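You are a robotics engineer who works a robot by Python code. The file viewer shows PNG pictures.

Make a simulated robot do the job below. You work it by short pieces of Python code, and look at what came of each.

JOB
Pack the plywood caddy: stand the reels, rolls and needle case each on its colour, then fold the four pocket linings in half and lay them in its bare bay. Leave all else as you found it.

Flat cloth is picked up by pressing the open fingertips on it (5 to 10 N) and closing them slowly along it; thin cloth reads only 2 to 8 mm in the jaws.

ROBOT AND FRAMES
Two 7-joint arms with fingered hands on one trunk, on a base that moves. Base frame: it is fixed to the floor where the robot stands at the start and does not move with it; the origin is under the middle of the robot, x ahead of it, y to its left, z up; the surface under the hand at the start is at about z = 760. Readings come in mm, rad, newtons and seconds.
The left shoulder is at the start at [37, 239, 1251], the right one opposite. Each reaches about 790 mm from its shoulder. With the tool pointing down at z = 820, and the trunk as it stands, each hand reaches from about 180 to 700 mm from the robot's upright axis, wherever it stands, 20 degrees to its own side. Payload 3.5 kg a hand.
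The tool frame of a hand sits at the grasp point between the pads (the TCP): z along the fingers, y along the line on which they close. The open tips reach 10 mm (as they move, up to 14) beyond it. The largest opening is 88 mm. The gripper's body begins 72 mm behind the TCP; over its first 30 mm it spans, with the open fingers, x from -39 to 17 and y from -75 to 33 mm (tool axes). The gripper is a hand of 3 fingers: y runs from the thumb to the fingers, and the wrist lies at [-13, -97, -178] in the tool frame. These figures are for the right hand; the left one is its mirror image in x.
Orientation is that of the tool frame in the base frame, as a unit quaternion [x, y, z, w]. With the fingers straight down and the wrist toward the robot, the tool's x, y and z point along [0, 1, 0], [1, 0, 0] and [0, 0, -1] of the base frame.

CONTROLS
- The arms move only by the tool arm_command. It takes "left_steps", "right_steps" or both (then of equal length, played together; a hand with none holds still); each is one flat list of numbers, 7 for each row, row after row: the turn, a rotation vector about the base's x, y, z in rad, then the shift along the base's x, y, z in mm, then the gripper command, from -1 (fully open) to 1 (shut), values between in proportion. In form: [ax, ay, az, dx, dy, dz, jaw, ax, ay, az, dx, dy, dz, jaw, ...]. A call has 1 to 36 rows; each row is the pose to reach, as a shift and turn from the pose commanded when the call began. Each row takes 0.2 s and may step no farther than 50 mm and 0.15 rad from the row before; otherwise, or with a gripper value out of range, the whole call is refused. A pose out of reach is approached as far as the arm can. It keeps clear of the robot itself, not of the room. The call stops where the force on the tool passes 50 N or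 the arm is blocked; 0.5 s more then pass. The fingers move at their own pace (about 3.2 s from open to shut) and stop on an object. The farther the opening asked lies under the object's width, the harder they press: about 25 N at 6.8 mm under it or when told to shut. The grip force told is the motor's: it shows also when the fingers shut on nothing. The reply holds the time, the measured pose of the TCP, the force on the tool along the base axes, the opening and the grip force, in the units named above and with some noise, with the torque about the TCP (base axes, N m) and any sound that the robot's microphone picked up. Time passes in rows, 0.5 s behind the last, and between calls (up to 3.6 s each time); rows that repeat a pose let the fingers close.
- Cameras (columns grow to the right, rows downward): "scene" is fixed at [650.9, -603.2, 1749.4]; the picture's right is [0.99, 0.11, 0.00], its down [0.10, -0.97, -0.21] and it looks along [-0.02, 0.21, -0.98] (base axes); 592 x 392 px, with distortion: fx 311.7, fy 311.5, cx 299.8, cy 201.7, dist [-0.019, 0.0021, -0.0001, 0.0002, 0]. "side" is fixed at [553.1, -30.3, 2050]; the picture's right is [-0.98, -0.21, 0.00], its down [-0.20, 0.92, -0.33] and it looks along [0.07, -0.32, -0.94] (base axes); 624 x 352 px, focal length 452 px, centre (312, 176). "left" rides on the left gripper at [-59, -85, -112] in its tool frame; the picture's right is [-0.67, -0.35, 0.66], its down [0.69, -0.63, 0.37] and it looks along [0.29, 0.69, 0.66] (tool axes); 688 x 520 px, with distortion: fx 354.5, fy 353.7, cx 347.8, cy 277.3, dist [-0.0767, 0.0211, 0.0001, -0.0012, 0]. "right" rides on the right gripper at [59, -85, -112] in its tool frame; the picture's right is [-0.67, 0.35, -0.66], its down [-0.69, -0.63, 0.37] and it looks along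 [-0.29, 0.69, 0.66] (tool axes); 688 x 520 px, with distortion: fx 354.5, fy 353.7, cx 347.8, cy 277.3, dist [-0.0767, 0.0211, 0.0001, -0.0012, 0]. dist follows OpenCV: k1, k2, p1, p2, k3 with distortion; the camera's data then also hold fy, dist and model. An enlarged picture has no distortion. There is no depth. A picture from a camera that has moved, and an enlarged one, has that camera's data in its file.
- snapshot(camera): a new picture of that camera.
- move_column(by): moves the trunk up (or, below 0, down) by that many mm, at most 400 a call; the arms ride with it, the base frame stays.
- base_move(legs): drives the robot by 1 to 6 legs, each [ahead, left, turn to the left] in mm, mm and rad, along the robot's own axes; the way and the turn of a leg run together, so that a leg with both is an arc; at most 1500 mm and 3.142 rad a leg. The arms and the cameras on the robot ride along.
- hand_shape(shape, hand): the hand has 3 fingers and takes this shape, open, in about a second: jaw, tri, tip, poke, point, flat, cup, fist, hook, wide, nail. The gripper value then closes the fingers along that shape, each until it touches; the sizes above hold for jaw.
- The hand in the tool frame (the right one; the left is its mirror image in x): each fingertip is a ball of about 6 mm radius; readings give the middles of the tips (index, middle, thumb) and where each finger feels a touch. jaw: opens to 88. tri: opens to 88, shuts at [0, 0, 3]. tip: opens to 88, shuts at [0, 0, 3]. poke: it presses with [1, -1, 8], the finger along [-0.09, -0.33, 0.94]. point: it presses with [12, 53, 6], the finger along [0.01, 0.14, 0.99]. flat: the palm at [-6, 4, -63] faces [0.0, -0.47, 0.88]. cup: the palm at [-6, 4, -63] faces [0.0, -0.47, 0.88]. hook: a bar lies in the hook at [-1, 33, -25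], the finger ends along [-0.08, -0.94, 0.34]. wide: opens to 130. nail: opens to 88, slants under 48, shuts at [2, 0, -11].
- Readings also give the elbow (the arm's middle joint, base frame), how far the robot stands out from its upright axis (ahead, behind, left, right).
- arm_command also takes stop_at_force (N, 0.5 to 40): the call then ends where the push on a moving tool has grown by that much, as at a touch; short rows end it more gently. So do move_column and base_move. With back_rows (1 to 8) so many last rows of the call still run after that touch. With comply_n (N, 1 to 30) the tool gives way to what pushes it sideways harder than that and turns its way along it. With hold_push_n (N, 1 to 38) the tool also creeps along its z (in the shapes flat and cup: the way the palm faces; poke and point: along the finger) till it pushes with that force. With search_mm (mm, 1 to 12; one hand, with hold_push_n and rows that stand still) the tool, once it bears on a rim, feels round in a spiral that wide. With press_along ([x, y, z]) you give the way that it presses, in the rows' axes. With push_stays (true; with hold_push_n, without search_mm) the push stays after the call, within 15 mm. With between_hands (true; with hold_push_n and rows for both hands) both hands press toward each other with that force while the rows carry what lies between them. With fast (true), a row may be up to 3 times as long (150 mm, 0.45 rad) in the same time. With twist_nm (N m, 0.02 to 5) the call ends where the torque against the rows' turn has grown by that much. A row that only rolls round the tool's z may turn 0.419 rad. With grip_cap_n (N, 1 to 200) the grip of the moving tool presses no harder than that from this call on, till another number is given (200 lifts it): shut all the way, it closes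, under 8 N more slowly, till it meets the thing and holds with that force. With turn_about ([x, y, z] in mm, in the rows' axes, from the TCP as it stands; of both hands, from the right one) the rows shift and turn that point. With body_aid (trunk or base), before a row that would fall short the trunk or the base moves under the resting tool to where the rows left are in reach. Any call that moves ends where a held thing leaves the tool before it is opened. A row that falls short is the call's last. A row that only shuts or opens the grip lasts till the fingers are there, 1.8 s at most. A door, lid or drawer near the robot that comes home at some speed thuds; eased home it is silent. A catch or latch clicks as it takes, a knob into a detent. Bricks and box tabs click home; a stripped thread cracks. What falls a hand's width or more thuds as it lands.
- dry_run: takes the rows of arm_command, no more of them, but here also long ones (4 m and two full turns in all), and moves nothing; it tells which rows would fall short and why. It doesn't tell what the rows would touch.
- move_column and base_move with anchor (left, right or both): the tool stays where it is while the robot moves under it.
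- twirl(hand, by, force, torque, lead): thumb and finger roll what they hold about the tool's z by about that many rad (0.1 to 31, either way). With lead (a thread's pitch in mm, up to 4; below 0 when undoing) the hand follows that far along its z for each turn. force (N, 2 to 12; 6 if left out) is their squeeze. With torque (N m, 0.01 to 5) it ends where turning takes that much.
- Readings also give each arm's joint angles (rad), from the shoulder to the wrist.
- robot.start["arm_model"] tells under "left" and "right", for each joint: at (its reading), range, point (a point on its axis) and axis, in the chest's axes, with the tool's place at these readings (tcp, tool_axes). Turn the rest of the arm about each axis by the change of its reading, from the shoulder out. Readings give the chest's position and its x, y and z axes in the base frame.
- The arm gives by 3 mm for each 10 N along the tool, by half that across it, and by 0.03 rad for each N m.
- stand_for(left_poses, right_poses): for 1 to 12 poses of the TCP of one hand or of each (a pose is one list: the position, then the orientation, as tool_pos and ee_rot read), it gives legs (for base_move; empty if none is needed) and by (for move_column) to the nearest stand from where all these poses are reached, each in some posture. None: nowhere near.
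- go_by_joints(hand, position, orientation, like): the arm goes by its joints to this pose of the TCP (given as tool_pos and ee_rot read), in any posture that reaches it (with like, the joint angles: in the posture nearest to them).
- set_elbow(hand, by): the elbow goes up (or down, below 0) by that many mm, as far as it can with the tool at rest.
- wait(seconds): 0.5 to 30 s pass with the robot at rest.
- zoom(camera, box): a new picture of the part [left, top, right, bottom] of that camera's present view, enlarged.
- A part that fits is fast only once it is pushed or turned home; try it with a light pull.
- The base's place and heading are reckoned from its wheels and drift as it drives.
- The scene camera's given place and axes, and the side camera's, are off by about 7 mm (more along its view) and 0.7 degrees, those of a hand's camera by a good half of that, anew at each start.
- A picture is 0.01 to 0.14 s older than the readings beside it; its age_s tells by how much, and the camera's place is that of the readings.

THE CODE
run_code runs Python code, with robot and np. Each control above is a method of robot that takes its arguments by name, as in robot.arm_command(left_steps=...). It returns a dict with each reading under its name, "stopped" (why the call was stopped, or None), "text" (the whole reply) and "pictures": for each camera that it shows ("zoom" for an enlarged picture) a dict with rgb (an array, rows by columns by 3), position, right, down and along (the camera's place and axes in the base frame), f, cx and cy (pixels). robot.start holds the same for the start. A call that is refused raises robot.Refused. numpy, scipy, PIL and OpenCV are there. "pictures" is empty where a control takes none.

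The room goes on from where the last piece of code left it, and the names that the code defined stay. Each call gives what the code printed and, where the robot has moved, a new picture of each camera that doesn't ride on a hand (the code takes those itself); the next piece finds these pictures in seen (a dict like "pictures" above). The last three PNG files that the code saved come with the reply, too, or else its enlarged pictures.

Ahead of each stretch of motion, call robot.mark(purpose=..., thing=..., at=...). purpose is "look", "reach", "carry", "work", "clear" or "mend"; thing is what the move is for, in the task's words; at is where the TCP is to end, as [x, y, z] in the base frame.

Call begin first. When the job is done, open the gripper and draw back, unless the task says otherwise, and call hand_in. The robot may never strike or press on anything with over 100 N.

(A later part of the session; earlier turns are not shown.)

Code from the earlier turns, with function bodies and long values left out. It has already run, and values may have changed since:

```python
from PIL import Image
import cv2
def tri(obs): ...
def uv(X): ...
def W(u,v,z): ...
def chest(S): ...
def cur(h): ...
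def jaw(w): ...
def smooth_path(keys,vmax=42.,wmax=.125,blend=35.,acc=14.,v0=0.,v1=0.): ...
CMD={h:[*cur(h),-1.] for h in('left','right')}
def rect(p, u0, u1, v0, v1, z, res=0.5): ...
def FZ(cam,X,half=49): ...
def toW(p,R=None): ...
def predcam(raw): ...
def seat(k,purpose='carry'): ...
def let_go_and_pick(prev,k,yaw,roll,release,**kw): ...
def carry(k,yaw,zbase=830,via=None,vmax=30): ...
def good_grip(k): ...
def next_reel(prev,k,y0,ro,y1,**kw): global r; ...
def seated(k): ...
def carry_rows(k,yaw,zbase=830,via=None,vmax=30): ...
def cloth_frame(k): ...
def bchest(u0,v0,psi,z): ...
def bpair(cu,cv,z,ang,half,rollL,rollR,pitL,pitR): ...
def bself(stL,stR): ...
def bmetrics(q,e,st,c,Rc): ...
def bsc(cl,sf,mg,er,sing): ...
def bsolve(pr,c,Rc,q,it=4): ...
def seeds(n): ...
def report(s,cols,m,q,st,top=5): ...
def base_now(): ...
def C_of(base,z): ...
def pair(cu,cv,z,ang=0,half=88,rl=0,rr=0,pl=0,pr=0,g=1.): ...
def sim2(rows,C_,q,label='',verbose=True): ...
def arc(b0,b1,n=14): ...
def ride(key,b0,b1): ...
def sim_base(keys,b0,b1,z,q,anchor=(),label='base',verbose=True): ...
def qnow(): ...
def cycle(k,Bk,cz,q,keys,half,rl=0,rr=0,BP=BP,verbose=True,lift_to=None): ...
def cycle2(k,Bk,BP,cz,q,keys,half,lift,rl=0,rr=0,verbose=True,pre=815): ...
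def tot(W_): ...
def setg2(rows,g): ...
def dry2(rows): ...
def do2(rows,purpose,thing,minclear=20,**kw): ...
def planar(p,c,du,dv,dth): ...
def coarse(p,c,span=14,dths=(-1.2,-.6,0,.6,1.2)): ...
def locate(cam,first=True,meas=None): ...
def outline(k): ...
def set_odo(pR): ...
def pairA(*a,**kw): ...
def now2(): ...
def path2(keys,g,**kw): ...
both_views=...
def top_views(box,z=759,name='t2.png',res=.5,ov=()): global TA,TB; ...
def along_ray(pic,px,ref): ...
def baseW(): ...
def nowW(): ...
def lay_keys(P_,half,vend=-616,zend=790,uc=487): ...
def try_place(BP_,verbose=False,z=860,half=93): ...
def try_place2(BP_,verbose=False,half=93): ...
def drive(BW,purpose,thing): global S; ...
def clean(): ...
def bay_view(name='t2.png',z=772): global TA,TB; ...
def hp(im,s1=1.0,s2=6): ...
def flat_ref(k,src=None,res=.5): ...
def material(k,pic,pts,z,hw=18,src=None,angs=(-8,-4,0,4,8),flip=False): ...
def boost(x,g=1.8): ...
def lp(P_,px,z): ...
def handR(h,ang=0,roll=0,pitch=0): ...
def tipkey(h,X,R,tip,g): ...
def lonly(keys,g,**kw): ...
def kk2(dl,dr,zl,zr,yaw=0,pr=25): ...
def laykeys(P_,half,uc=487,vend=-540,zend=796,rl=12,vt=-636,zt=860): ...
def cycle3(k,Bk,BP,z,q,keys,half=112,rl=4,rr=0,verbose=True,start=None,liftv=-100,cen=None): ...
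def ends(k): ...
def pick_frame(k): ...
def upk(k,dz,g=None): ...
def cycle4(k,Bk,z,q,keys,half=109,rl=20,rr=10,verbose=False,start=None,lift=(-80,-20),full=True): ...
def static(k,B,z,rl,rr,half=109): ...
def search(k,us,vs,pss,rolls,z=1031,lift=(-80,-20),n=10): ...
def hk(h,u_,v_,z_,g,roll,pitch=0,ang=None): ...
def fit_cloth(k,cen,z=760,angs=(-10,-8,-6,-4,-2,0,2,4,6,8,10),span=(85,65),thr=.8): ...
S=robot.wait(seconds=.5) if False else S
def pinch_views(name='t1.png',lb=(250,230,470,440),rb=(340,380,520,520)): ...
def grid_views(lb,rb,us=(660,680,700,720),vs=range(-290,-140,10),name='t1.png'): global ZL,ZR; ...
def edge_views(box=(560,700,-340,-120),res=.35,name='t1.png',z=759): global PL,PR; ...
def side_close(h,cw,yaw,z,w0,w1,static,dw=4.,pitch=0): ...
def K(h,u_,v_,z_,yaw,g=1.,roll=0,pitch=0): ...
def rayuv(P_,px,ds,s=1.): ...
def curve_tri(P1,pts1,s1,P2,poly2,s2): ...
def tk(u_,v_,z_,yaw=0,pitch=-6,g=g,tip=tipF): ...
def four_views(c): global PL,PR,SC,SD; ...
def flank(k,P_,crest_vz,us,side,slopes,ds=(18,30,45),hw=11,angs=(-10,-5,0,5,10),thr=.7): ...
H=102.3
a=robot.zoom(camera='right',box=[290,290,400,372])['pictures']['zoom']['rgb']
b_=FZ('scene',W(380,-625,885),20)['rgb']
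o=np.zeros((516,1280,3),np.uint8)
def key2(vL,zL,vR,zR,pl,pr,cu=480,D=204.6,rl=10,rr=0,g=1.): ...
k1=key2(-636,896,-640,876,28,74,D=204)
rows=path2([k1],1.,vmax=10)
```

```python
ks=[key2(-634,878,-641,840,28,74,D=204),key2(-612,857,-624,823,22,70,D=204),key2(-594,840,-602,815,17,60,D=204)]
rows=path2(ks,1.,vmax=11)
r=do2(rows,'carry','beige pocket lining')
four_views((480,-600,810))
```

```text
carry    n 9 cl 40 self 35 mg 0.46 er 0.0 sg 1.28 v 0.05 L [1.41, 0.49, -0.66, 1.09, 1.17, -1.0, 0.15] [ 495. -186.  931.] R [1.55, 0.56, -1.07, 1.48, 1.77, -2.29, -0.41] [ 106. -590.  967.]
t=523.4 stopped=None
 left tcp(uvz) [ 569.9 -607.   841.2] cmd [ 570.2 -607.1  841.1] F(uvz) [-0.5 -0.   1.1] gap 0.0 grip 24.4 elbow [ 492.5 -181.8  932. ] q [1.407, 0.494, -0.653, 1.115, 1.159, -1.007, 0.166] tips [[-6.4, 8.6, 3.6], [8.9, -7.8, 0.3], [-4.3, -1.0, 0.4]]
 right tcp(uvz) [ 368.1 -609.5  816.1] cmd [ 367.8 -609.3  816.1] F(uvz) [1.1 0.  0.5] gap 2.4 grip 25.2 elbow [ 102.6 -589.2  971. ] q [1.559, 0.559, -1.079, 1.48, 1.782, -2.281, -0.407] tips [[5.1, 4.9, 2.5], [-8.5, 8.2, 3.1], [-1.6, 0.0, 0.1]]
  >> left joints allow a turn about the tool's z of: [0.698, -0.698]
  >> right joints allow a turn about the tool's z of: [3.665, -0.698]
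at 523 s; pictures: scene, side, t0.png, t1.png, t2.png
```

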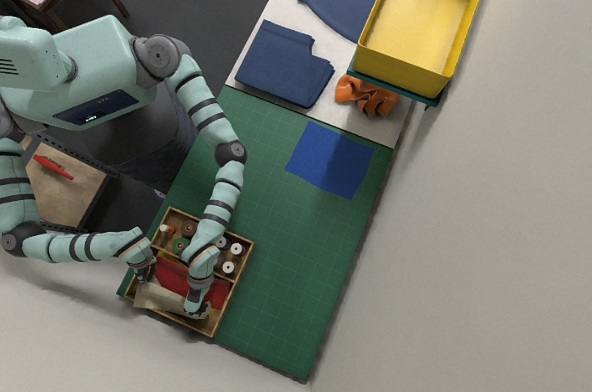

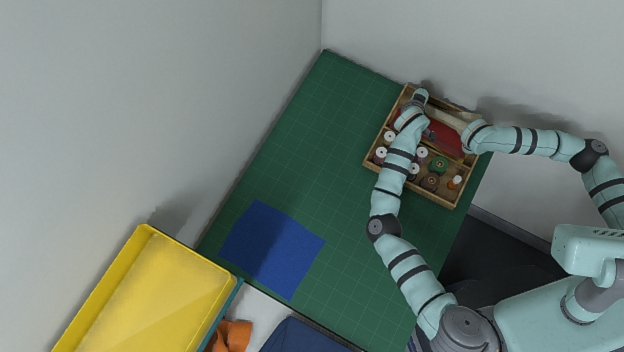

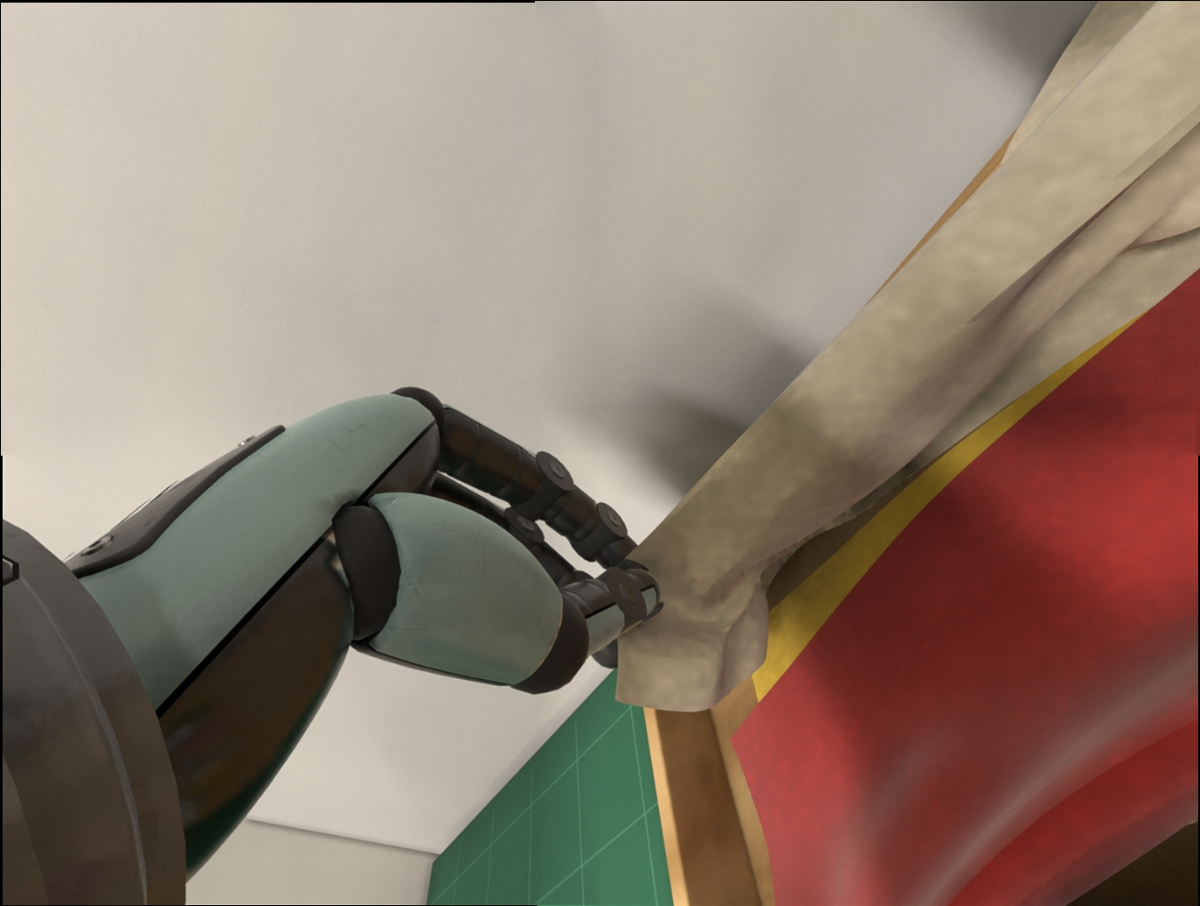

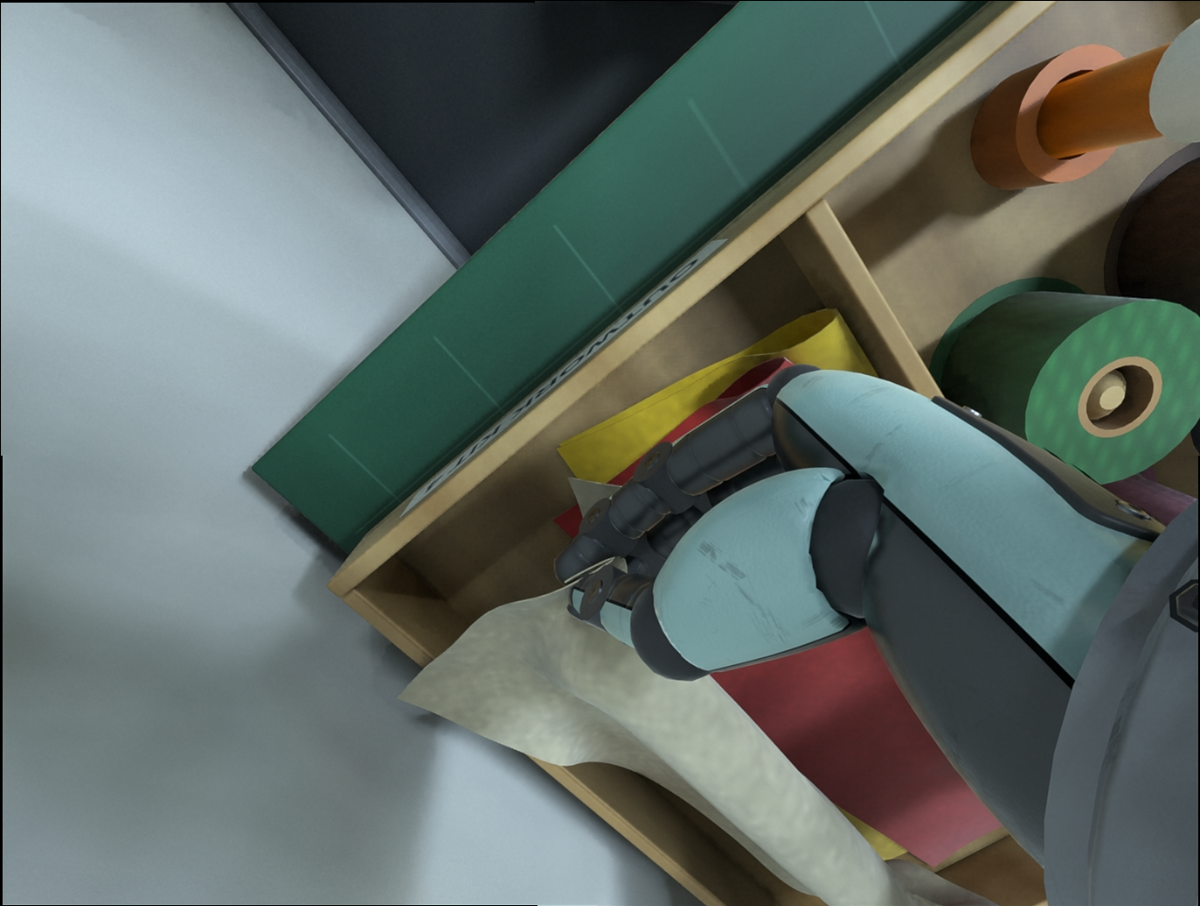

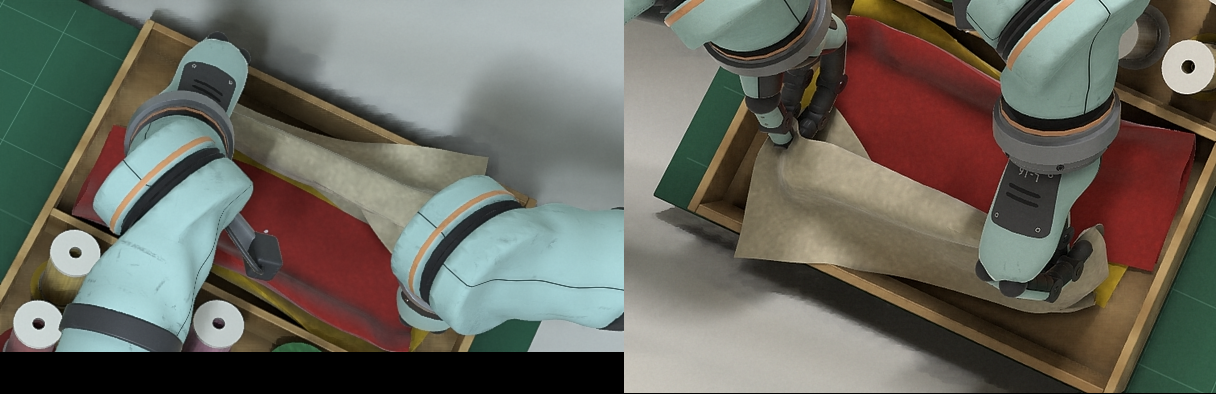

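```python
ks=[key2(-568,858,-572,822,10,46,D=204,rl=8),key2(-535,848,-538,813,0,22,D=204,rl=6)]
rows=path2(ks,1.,vmax=10)
r=do2(rows,'carry','beige pocket lining')
four_views((480,-570,800))
```

```text
carry    n 7 cl 43 self 44 mg 0.59 er 0.0 sg 1.30 v 0.07 L [1.48, 0.57, -0.68, 1.12, 1.48, -1.43, 0.25] [ 511. -178.  959.] R [1.5, 0.55, -0.86, 1.32, 2.23, -2.17, -0.57] [ 102. -591.  959.]
t=526.0 stopped=None
 left tcp(uvz) [ 571.3 -549.2  848.5] cmd [ 571.2 -548.1  849.1] F(uvz) [-1.1 -0.2 -0.9] gap 0.0 grip 24.8 elbow [ 506.3 -175.7  962. ] q [1.484, 0.571, -0.677, 1.119, 1.48, -1.435, 0.25] tips [[-6.4, 8.6, 3.6], [8.6, -7.7, 0.0], [-4.3, -1.0, 0.4]]
 right tcp(uvz) [ 370.3 -545.5  814.1] cmd [ 370.3 -545.3  814.1] F(uvz) [ 0.4 -2.1  0.3] gap 2.1 grip 25.0 elbow [  97.3 -588.8  959. ] q [1.497, 0.541, -0.841, 1.321, 2.229, -2.185, -0.557] tips [[5.8, 3.4, 3.0], [-8.5, 8.2, 3.1], [-1.6, 0.0, 0.1]]
  >> left joints allow a turn about the tool's z of: [0.524, -1.396]
  >> right joints allow a turn about the tool's z of: [3.491, -1.222]
at 526 s; pictures: scene, side, t0.png, t1.png, t2.png
```

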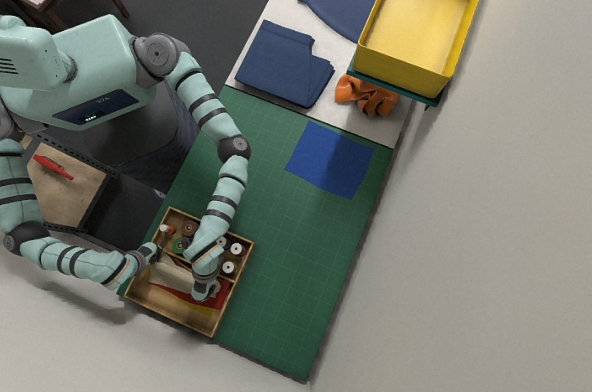

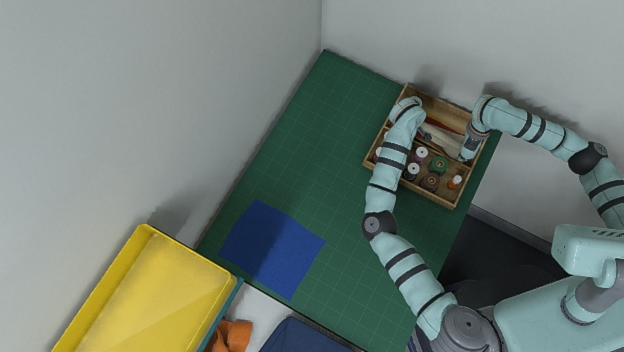

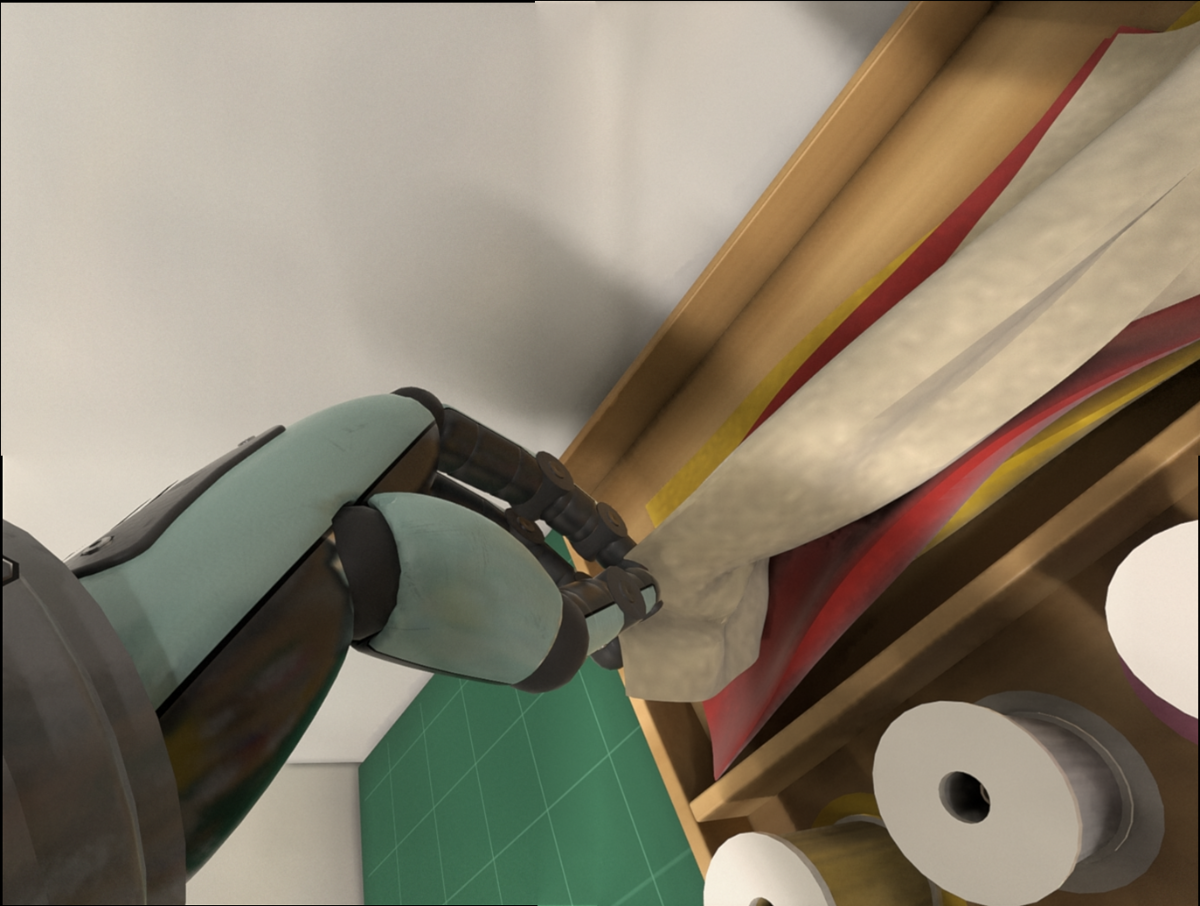

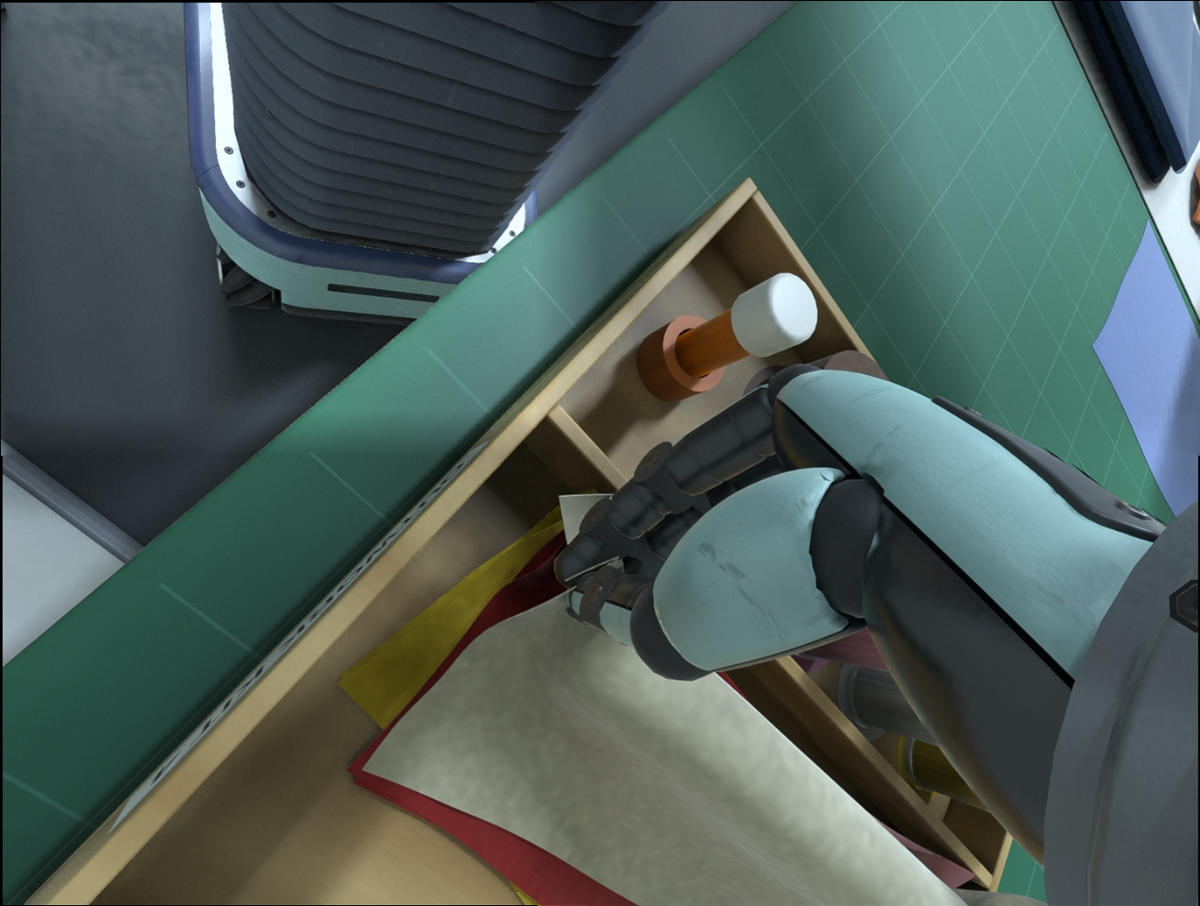

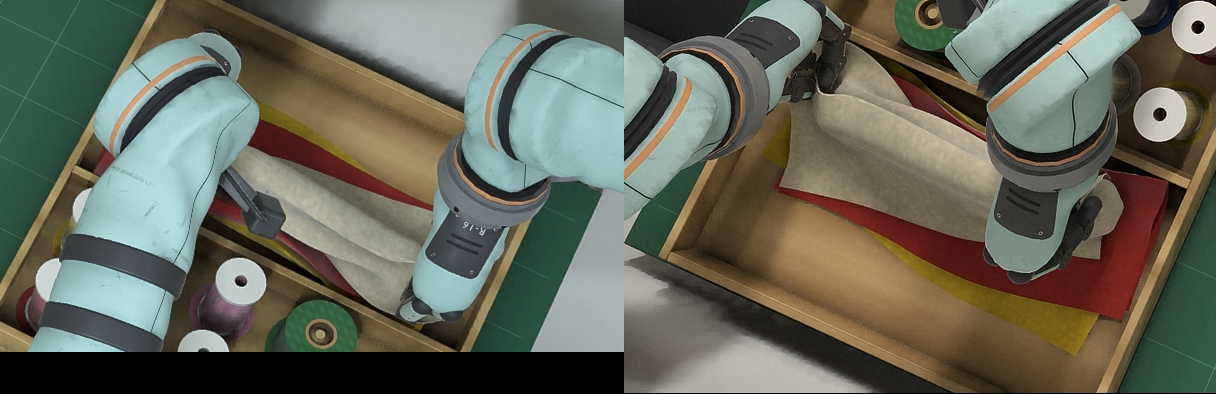

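```python
ks=[key2(-548,847,-556,808,2,24,D=203,rl=6),key2(-560,842,-576,793,5,26,D=201,rl=6,cu=481)]
rows=path2(ks,1.,vmax=9)
r=do2(rows,'mend','beige pocket lining',minclear=15)
print([uv(k_[0]) for k_ in nowW()])
kL=tuple(CMD['left']);kR=tuple(CMD['right'])
rows=[[kL,upk(kR,0,jaw(w))] for w in (8,14,20,24)]
r=do2(rows,'mend','beige pocket lining',minclear=15)
a=robot.zoom(camera='right',box=[200,220,470,470])['pictures']['zoom']['rgb'];b_=FZ('scene',W(400,-580,790),32)['rgb']
o=np.zeros((516,1280,3),np.uint8);o[:a.shape[0],:688]=np.clip(255*(a/255.)**.7,0,255);o[:b_.shape[0],688:]=np.clip(255*(b_/255.)**.8,0,255);Image.fromarray(o).save('t1.png')
```

```text
mend     n 6 cl 43 self 73 mg 0.65 er 0.0 sg 1.31 v 0.03 L [1.47, 0.52, -0.68, 1.09, 1.35, -1.29, 0.29] [ 502. -186.  951.] R [1.47, 0.52, -0.82, 1.21, 2.12, -2.21, -0.73] [ 103. -586.  949.]
t=527.6 stopped=None
 left tcp(uvz) [ 568.1 -573.6  842. ] cmd [ 568.2 -573.   843.1] F(uvz) [-0.9  1.  -0.3] gap 0.0 grip 25.5 elbow [ 499.1 -183.   954. ] q [1.47, 0.529, -0.679, 1.096, 1.356, -1.299, 0.279] tips [[-6.4, 8.6, 3.6], [8.6, -7.7, 0.0], [-4.3, -1.0, 0.4]]
 right tcp(uvz) [ 373.7 -583.   794.4] cmd [ 373.5 -583.4  794.1] F(uvz) [-0.9  1.3  1. ] gap 2.1 grip 25.6 elbow [  99.3 -585.   952. ] q [1.48, 0.522, -0.827, 1.22, 2.124, -2.204, -0.717] tips [[5.8, 3.4, 3.0], [-8.5, 8.2, 3.1], [-1.6, 0.0, 0.1]]
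  >> left joints allow a turn about the tool's z of: [0.698, -1.396]
  >> right joints allow a turn about the tool's z of: [3.491, -1.047]
[array([ 578.1, -560. ,  842. ]), array([ 383.9, -576. ,  793. ])]
mend     n 4 cl 43 self 73 mg 0.66 er 0.0 sg 1.35 v 0.02 L [1.47, 0.52, -0.68, 1.09, 1.35, -1.29, 0.28] [ 502. -186.  952.] R [1.47, 0.52, -0.83, 1.21, 2.12, -2.21, -0.73] [ 103. -586.  950.]
t=529.7 stopped=None
 left tcp(uvz) [ 568.3 -573.7  842.2] cmd [ 568.2 -573.   843.1] F(uvz) [-0.9  1.1 -0.2] gap 0.0 grip 24.7 elbow [ 499.1 -183.   954. ] q [1.47, 0.529, -0.679, 1.098, 1.356, -1.299, 0.279] tips [[-6.4, 8.6, 3.6], [8.6, -7.7, 0.0], [-4.3, -1.0, 0.4]]
 right tcp(uvz) [ 373.6 -583.4  794. ] cmd [ 373.5 -583.4  794.1] F(uvz) [-1.1  1.1 -0.1] gap 23.4 grip 0.1 elbow [  99.3 -585.   952. ] q [1.478, 0.524, -0.827, 1.22, 2.122, -2.204, -0.717] tips [[5.1, 17.5, 3.5], [-8.9, 18.0, 3.0], [-0.2, -19.4, 2.7]]
  >> left_mean force: [-0.51, 1.28, -0.21]
  >> right_mean force: [-0.65, 1.43, 0.4]
  >> left joints allow a turn about the tool's z of: [0.698, -1.396]
  >> right joints allow a turn about the tool's z of: [3.491, -1.047]
at 530 s; pictures: scene, side, t1.png
```

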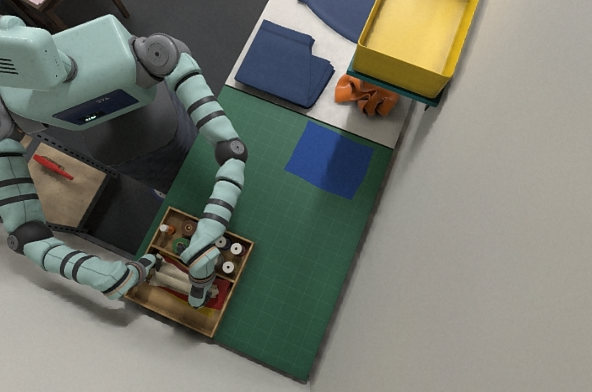

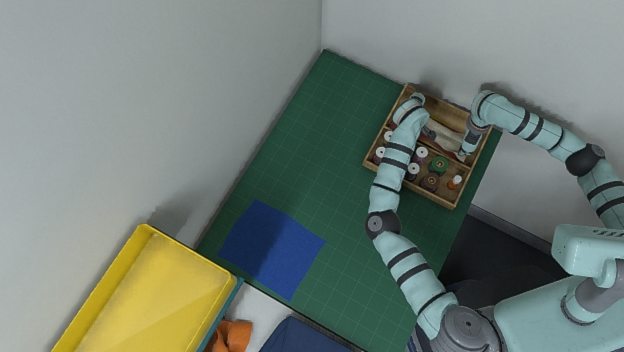

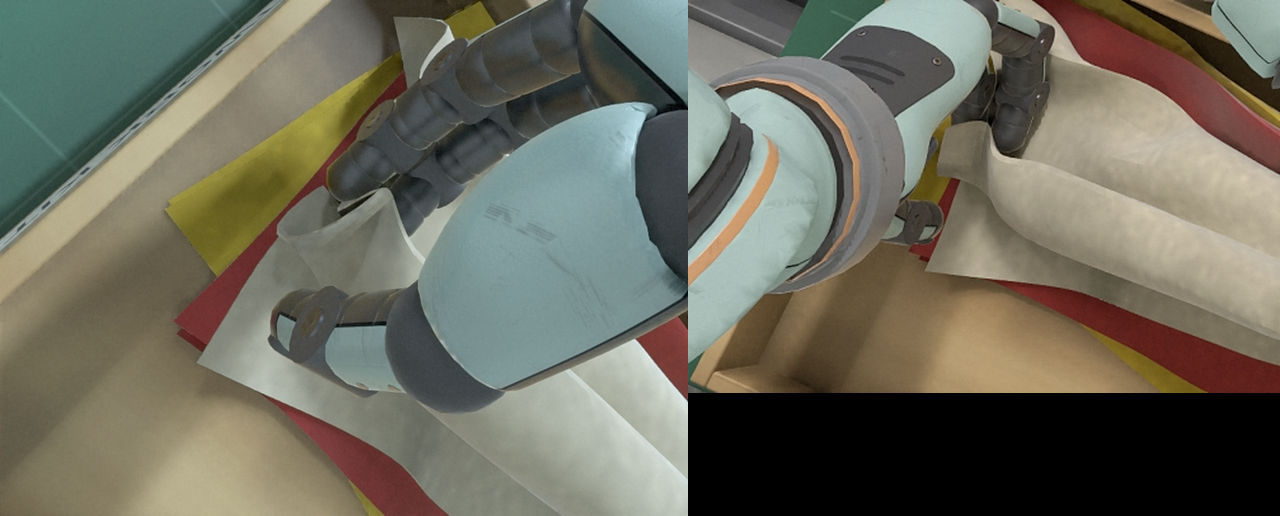

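```python
ZR=predcam(robot.zoom(camera='right',box=[250,260,440,420])['pictures']['zoom']);ZC=FZ('scene',W(400,-580,790),22)
def show2(A,B,name='t1.png',gm=.7):
    o=np.zeros((max(A['rgb'].shape[0],B['rgb'].shape[0]),A['rgb'].shape[1]+B['rgb'].shape[1],3),np.uint8)
    o[:A['rgb'].shape[0],:A['rgb'].shape[1]]=np.clip(255*(A['rgb']/255.)**gm,0,255);o[:B['rgb'].shape[0],A['rgb'].shape[1]:]=np.clip(255*(B['rgb']/255.)**gm,0,255);Image.fromarray(o).save(name)
show2(ZR,ZC)
pw,Rw=toW(*cur('right'));print([uv(pw+Rw@np.array(t)).round(1) for t in S['right_fingertips']])
both_views('t0.png');bay_view('t2.png',790)
```

```text
[array([ 377.8, -562.2,  782.1]), array([ 391.7, -560.4,  782.4]), array([ 385.6, -594.5,  799. ])]
at 530 s; pictures: t1.png, t0.png, t2.png
```

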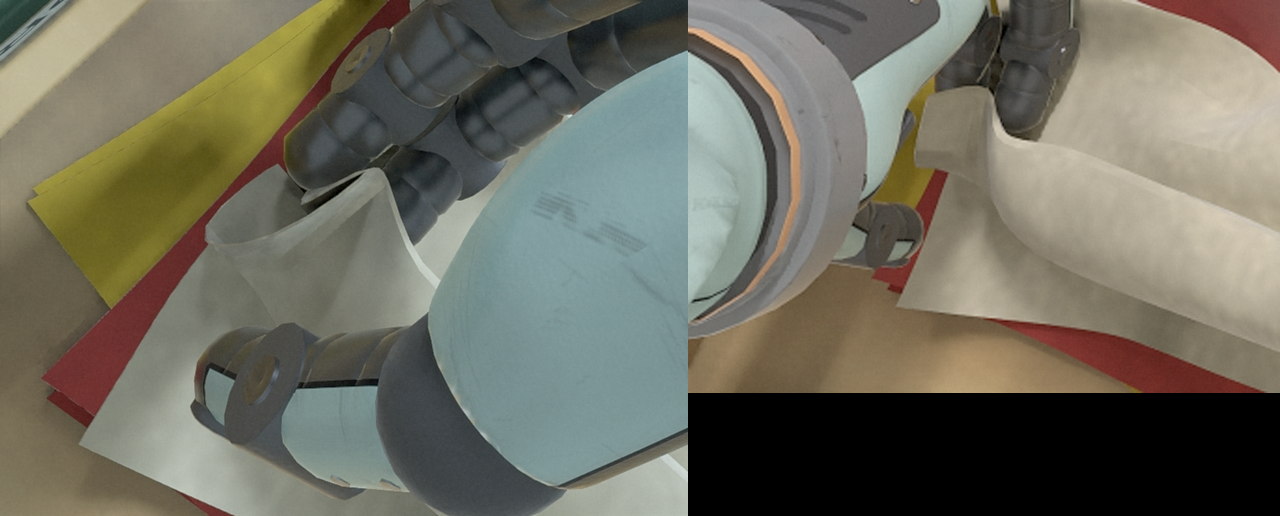

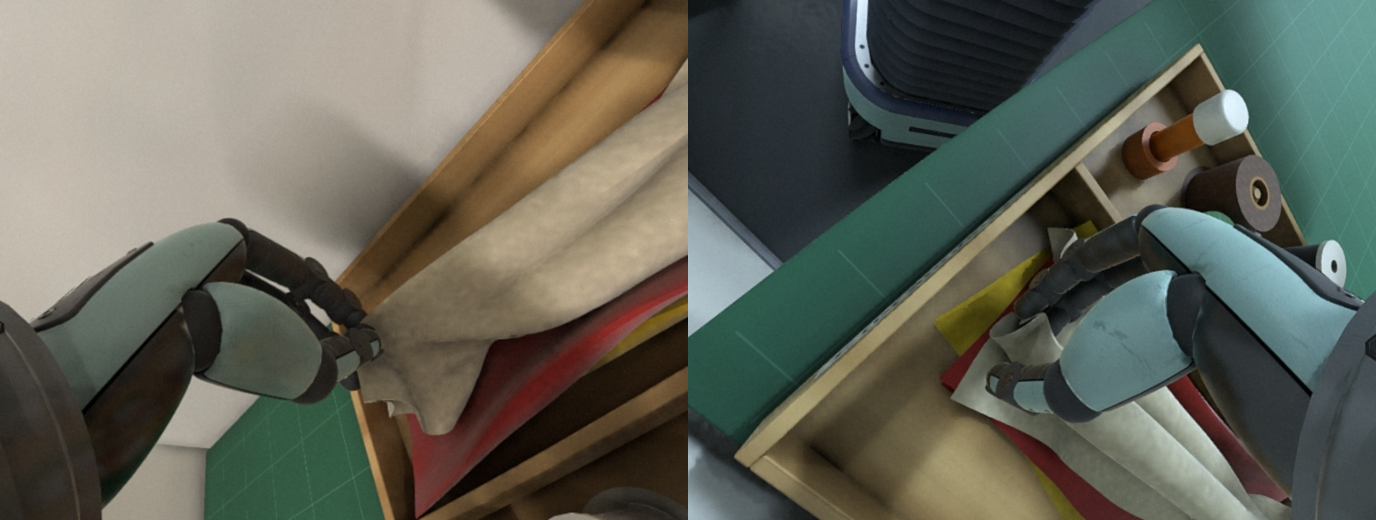

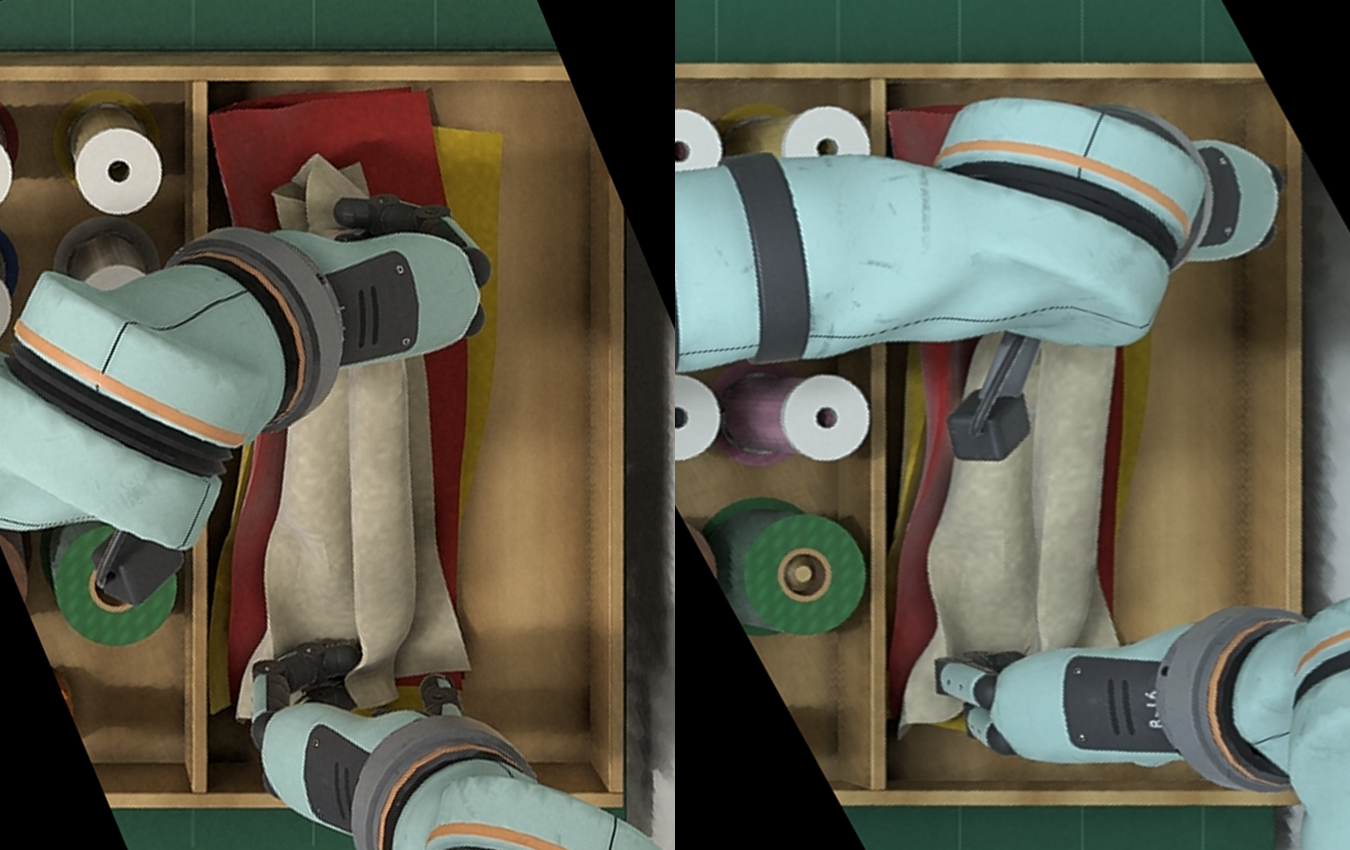

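```python
for nm,a_,b__ in (('lip',(375,171),(245,95)),('nose',(207,240),(229,163)),('-v corner',(80,443),(210,307)),('lip2',(412,250),(315,135))):
    X,e=tri([(ZR,a_),(ZC,b__)]);print(nm,uv(X).round(1),np.round(e,1))
print(np.round(curve_tri(ZR,[(385,185),(400,225),(415,255),(438,283)],1,ZC,[(245,95),(275,87),(300,92),(305,115),(320,137),(360,143),(420,160)],1),1).tolist())
```

```text
lip [ 380.  -562.5  795.7] [0.3 0.3]
nose [ 375.7 -581.4  776. ] [0.1 0.1]
-v corner [ 384.6 -612.7  770.2] [0.1 0.1]
lip2 [ 395.5 -564.6  788.7] [1.3 1.3]
[[386.2, -559.3, 786.1, 0.0], [391.2, -562.2, 788.2, 0.0], [395.2, -564.0, 789.9, 0.0], [399.6, -564.9, 792.2, 0.0]]
at 530 s; pictures: none, as the robot has not moved
```

```python
kL=tuple(CMD['left']);yw=3
ks=[[kL,K('right',383,-568,795.5,yw,jaw(17),0,26)],[kL,K('right',396,-567,795.5,yw,jaw(16),0,26)],[kL,K('right',396,-568,788.5,yw,jaw(16),0,26)]]
rows=smooth_path([now2()]+ks,vmax=5)
r=do2(rows,'mend','beige pocket lining',minclear=15)
ZR=predcam(robot.zoom(camera='right',box=[250,260,440,420])['pictures']['zoom']);ZC=FZ('scene',W(400,-580,790),22);show2(ZR,ZC)
pw,Rw=toW(*cur('right'));print([uv(pw+Rw@np.array(t)).round(1) for t in S['right_fingertips']])
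```

```text
mend     n 6 cl 47 self 59 mg 0.66 er 0.0 sg 1.35 v 0.02 L [1.47, 0.52, -0.68, 1.09, 1.35, -1.29, 0.28] [ 502. -186.  951.] R [1.49, 0.48, -0.83, 1.16, 2.08, -2.18, -0.73] [ 115. -577.  950.]
t=531.4 stopped=None
 left tcp(uvz) [ 568.3 -573.7  842.2] cmd [ 568.2 -573.   843.1] F(uvz) [-0.9  1.1 -0.1] gap 0.0 grip 25.0 elbow [ 499.1 -183.   954. ] q [1.47, 0.529, -0.679, 1.098, 1.356, -1.299, 0.279] tips [[-6.4, 8.6, 3.6], [8.6, -7.7, 0.0], [-4.3, -1.0, 0.4]]
 right tcp(uvz) [ 385.4 -575.9  789.4] cmd [ 385.9 -575.8  789.6] F(uvz) [0.6 1.6 2.5] gap 15.4 grip 0.0 elbow [ 110.3 -576.5  952. ] q [1.494, 0.478, -0.833, 1.166, 2.091, -2.182, -0.717] tips [[5.0, 14.1, 3.6], [-8.9, 14.7, 3.3], [-0.3, -14.1, 2.6]]
  >> left joints allow a turn about the tool's z of: [0.698, -0.698]
  >> right joints allow a turn about the tool's z of: [3.491, -1.047]
[array([ 389.9, -557.3,  778.9]), array([ 403.8, -555.9,  778.9]), array([ 396.5, -581.9,  792.2])]
at 531 s; pictures: scene, side, t1.png
```

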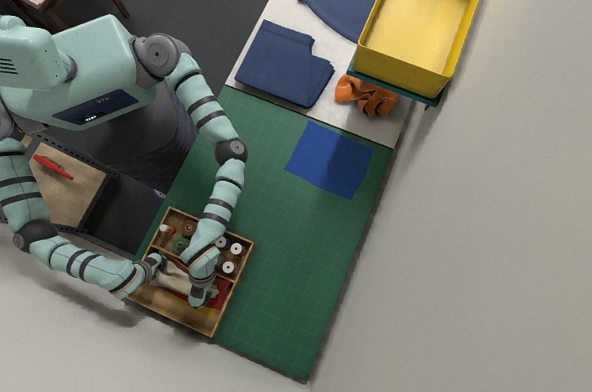

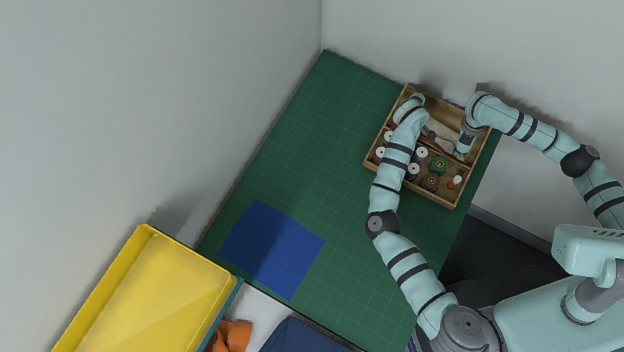

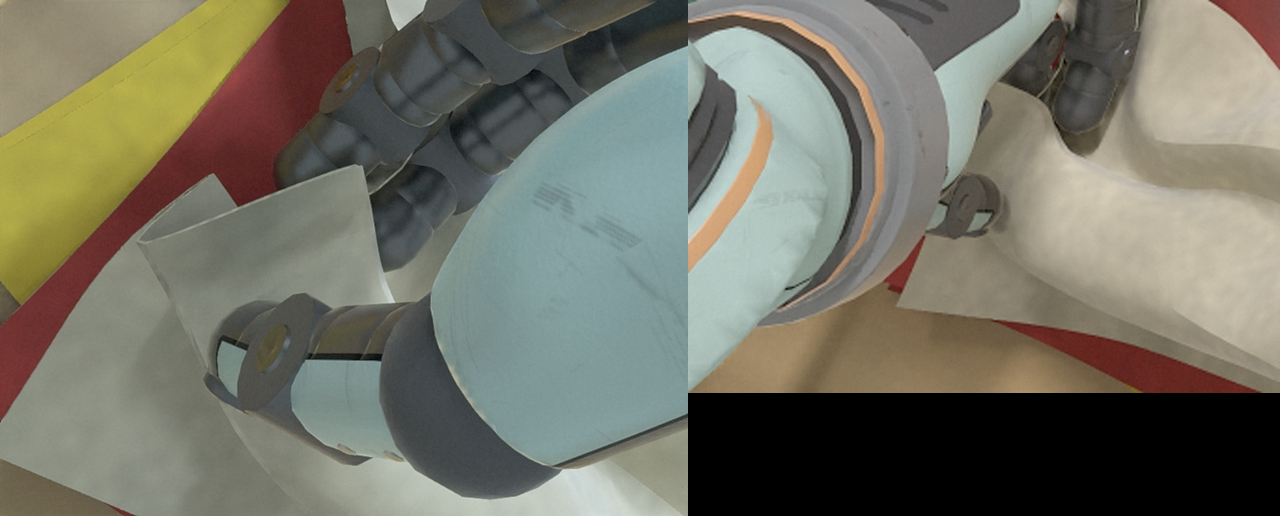

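```python
kL=tuple(CMD['left']);yw=3
ks=[[kL,K('right',380,-567,792,yw,jaw(24),0,26)],[kL,K('right',374,-562,806,yw,jaw(30),0,24)],[kL,K('right',378,-564,822,yw,jaw(30),0,22)]]
rows=smooth_path([now2()]+ks,vmax=7)
r=do2(rows,'mend','beige pocket lining',minclear=15)
ZR=predcam(robot.zoom(camera='right',box=[230,260,500,480])['pictures']['zoom']);ZC=FZ('scene',W(400,-570,790),26);show2(ZR,ZC)
pw,Rw=toW(*cur('right'));print([uv(pw+Rw@np.array(t)).round(1) for t in S['right_fingertips']])
```

```text
mend     n 8 cl 41 self 62 mg 0.60 er 0.0 sg 1.30 v 0.03 L [1.47, 0.52, -0.68, 1.09, 1.35, -1.29, 0.29] [ 502. -186.  951.] R [1.52, 0.57, -0.83, 1.25, 2.27, -2.23, -0.64] [ 100. -594.  967.]
t=533.4 stopped=None
 left tcp(uvz) [ 568.3 -573.7  842.1] cmd [ 568.2 -573.   843.1] F(uvz) [-0.9  1.1 -0.2] gap 0.0 grip 25.1 elbow [ 499.1 -183.   954. ] q [1.47, 0.529, -0.679, 1.098, 1.356, -1.299, 0.279] tips [[-6.4, 8.6, 3.6], [8.6, -7.7, 0.0], [-4.3, -1.0, 0.4]]
 right tcp(uvz) [ 367.7 -571.2  822.7] cmd [ 368.  -571.3  823.1] F(uvz) [ 0.9 -1.1 -0.6] gap 28.3 grip 0.0 elbow [  95.5 -593.4  970. ] q [1.525, 0.565, -0.84, 1.253, 2.274, -2.229, -0.637] tips [[4.8, 21.5, 4.0], [-8.5, 20.9, 3.1], [0.2, -20.4, 1.7]]
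  >> left joints allow a turn about the tool's z of: [0.698, -1.396]
  >> right joints allow a turn about the tool's z of: [3.665, -1.222]
[array([ 371.9, -545.8,  809.9]), array([ 385.2, -545.2,  810.9]), array([ 378.6, -583.4,  827.7])]
at 533 s; pictures: scene, side, t1.png
```

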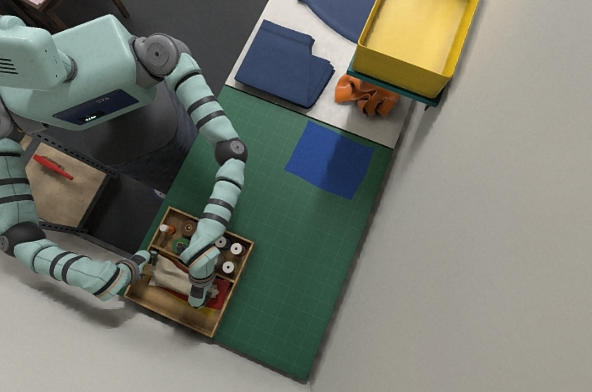

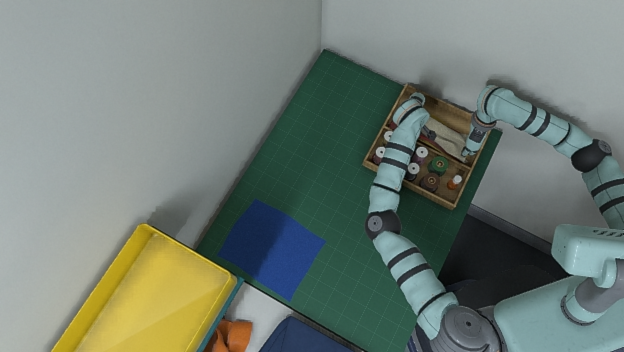

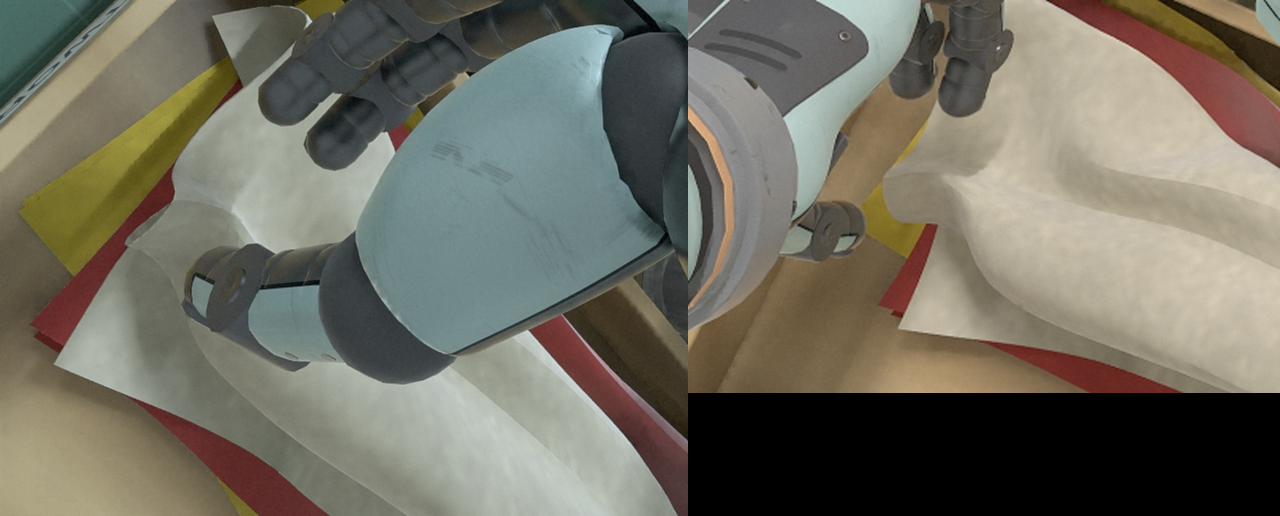

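```python
for nm,a_,b__ in (('valley',(172,198),(222,155)),('crest',(176,203),(200,175)),('nose',(128,243),(205,218)),('dimple',(238,222),(275,180))):
    X,e=tri([(ZR,a_),(ZC,b__)]);print(nm,uv(X).round(1),np.round(e,1))
def stereo(P1,P2,box,zs,res=1.,win=11):
    best=None
    for z_ in zs:
        a,us,vs=rect(P1,*box,z_,res);b_=rect(P2,*box,z_,res)[0]
        A=cv2.cvtColor(a,cv2.COLOR_RGB2GRAY).astype(np.float32);B=cv2.cvtColor(b_,cv2.COLOR_RGB2GRAY).astype(np.float32)
        A-=cv2.GaussianBlur(A,(0,0),3/res);B-=cv2.GaussianBlur(B,(0,0),3/res);A=cv2.GaussianBlur(A,(0,0),.7/res);B=cv2.GaussianBlur(B,(0,0),.7/res)
        f=lambda x:cv2.GaussianBlur(x,(0,0),win/2.5/res);c=f(A*B)/np.sqrt(f(A*A)*f(B*B)+1e-6)
        if best is None: best=c.copy();Z_=np.full(c.shape,float(z_))
        else: m=c>best;best[m]=c[m];Z_[m]=z_
    return Z_,best,us,vs
Z_,C_,us,vs=stereo(ZR,ZC,(375,440,-615,-520),np.arange(768,812,1.))
for u_ in (385,392,400,410,420,430):
    i=np.argmin(abs(us-u_));print(u_,' '.join('%d:%d%s'%(vs[j],Z_[i,j],'' if C_[i,j]>.6 else '?') for j in range(4,len(vs),6)))
for z_ in (786,792):
  for x in material('beige',ZC,[(u_,v_) for u_ in (405,420,440) for v_ in (-535,-550,-565,-578)],z_,hw=12,angs=(-20,-10,0,10,20)): 
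    if x[2]>.6 and x[3]<-40: print(z_,x)
bay_view('t2.png',790)
```

```text
valley [ 373.2 -569.9  786.6] [2.6 2.6]
crest [ 372.9 -573.4  794.8] [0.5 0.5]
nose [ 374.5 -584.9  783.4] [0.1 0.1]
dimple [ 389.1 -566.8  789.1] [0.7 0.7]
385 -524:810? -530:810? -536:810 -542:809 -548:808 -554:808 -560:808? -566:798? -572:798? -578:791? -584:768? -590:768 -596:768 -602:769 -608:769 -614:770
392 -524:778? -530:789? -536:810 -542:809 -548:808 -554:808 -560:798? -566:799? -572:799? -578:792? -584:768? -590:768 -596:768 -602:769 -608:769 -614:770
400 -524:793? -530:793? -536:810? -542:809? -548:805? -554:796? -560:797? -566:797? -572:799? -578:796? -584:794? -590:768? -596:768 -602:768 -608:768 -614:768
410 -524:794? -530:795? -536:782? -542:781? -548:805? -554:793? -560:793? -566:796? -572:800? -578:808? -584:808? -590:779? -596:781 -602:769 -608:768 -614:768
420 -524:771? -530:768? -536:782? -542:782? -548:787? -554:787? -560:770? -566:770? -572:778? -578:800? -584:808? -590:784? -596:784 -602:769 -608:768 -614:797
430 -524:791? -530:791? -536:779? -542:778? -548:778? -554:782? -560:768? -566:768? -572:799? -578:799? -584:789? -590:786? -596:783 -602:768 -608:793 -614:794
786 (405, -535, 0.65, -82.5, 47.0, 10.0)
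786 (405, -565, 0.72, -107.5, -41.5, 10.0)
786 (405, -578, 0.67, -115.0, 88.5, -20.0)
786 (420, -535, 0.68, -67.0, 49.5, 10.0)
786 (420, -550, 0.7, -85.0, 92.0, 10.0)
786 (440, -550, 0.89, -70.0, 92.0, -10.0)
786 (440, -565, 0.9, -95.5, 92.0, -10.0)
786 (440, -578, 0.68, -78.5, -89.5, -10.0)
792 (405, -565, 0.79, -110.5, -79.5, 10.0)
792 (405, -578, 0.65, -118.0, 89.0, -20.0)
792 (420, -535, 0.75, -69.0, 48.0, 10.0)
792 (420, -550, 0.76, -86.5, 92.0, 10.0)
792 (420, -578, 0.64, -112.0, -93.0, 0.0)
792 (440, -550, 0.88, -67.5, 92.0, -10.0)
792 (440, -565, 0.88, -98.0, 91.5, -10.0)
at 533 s; pictures: t2.png
```

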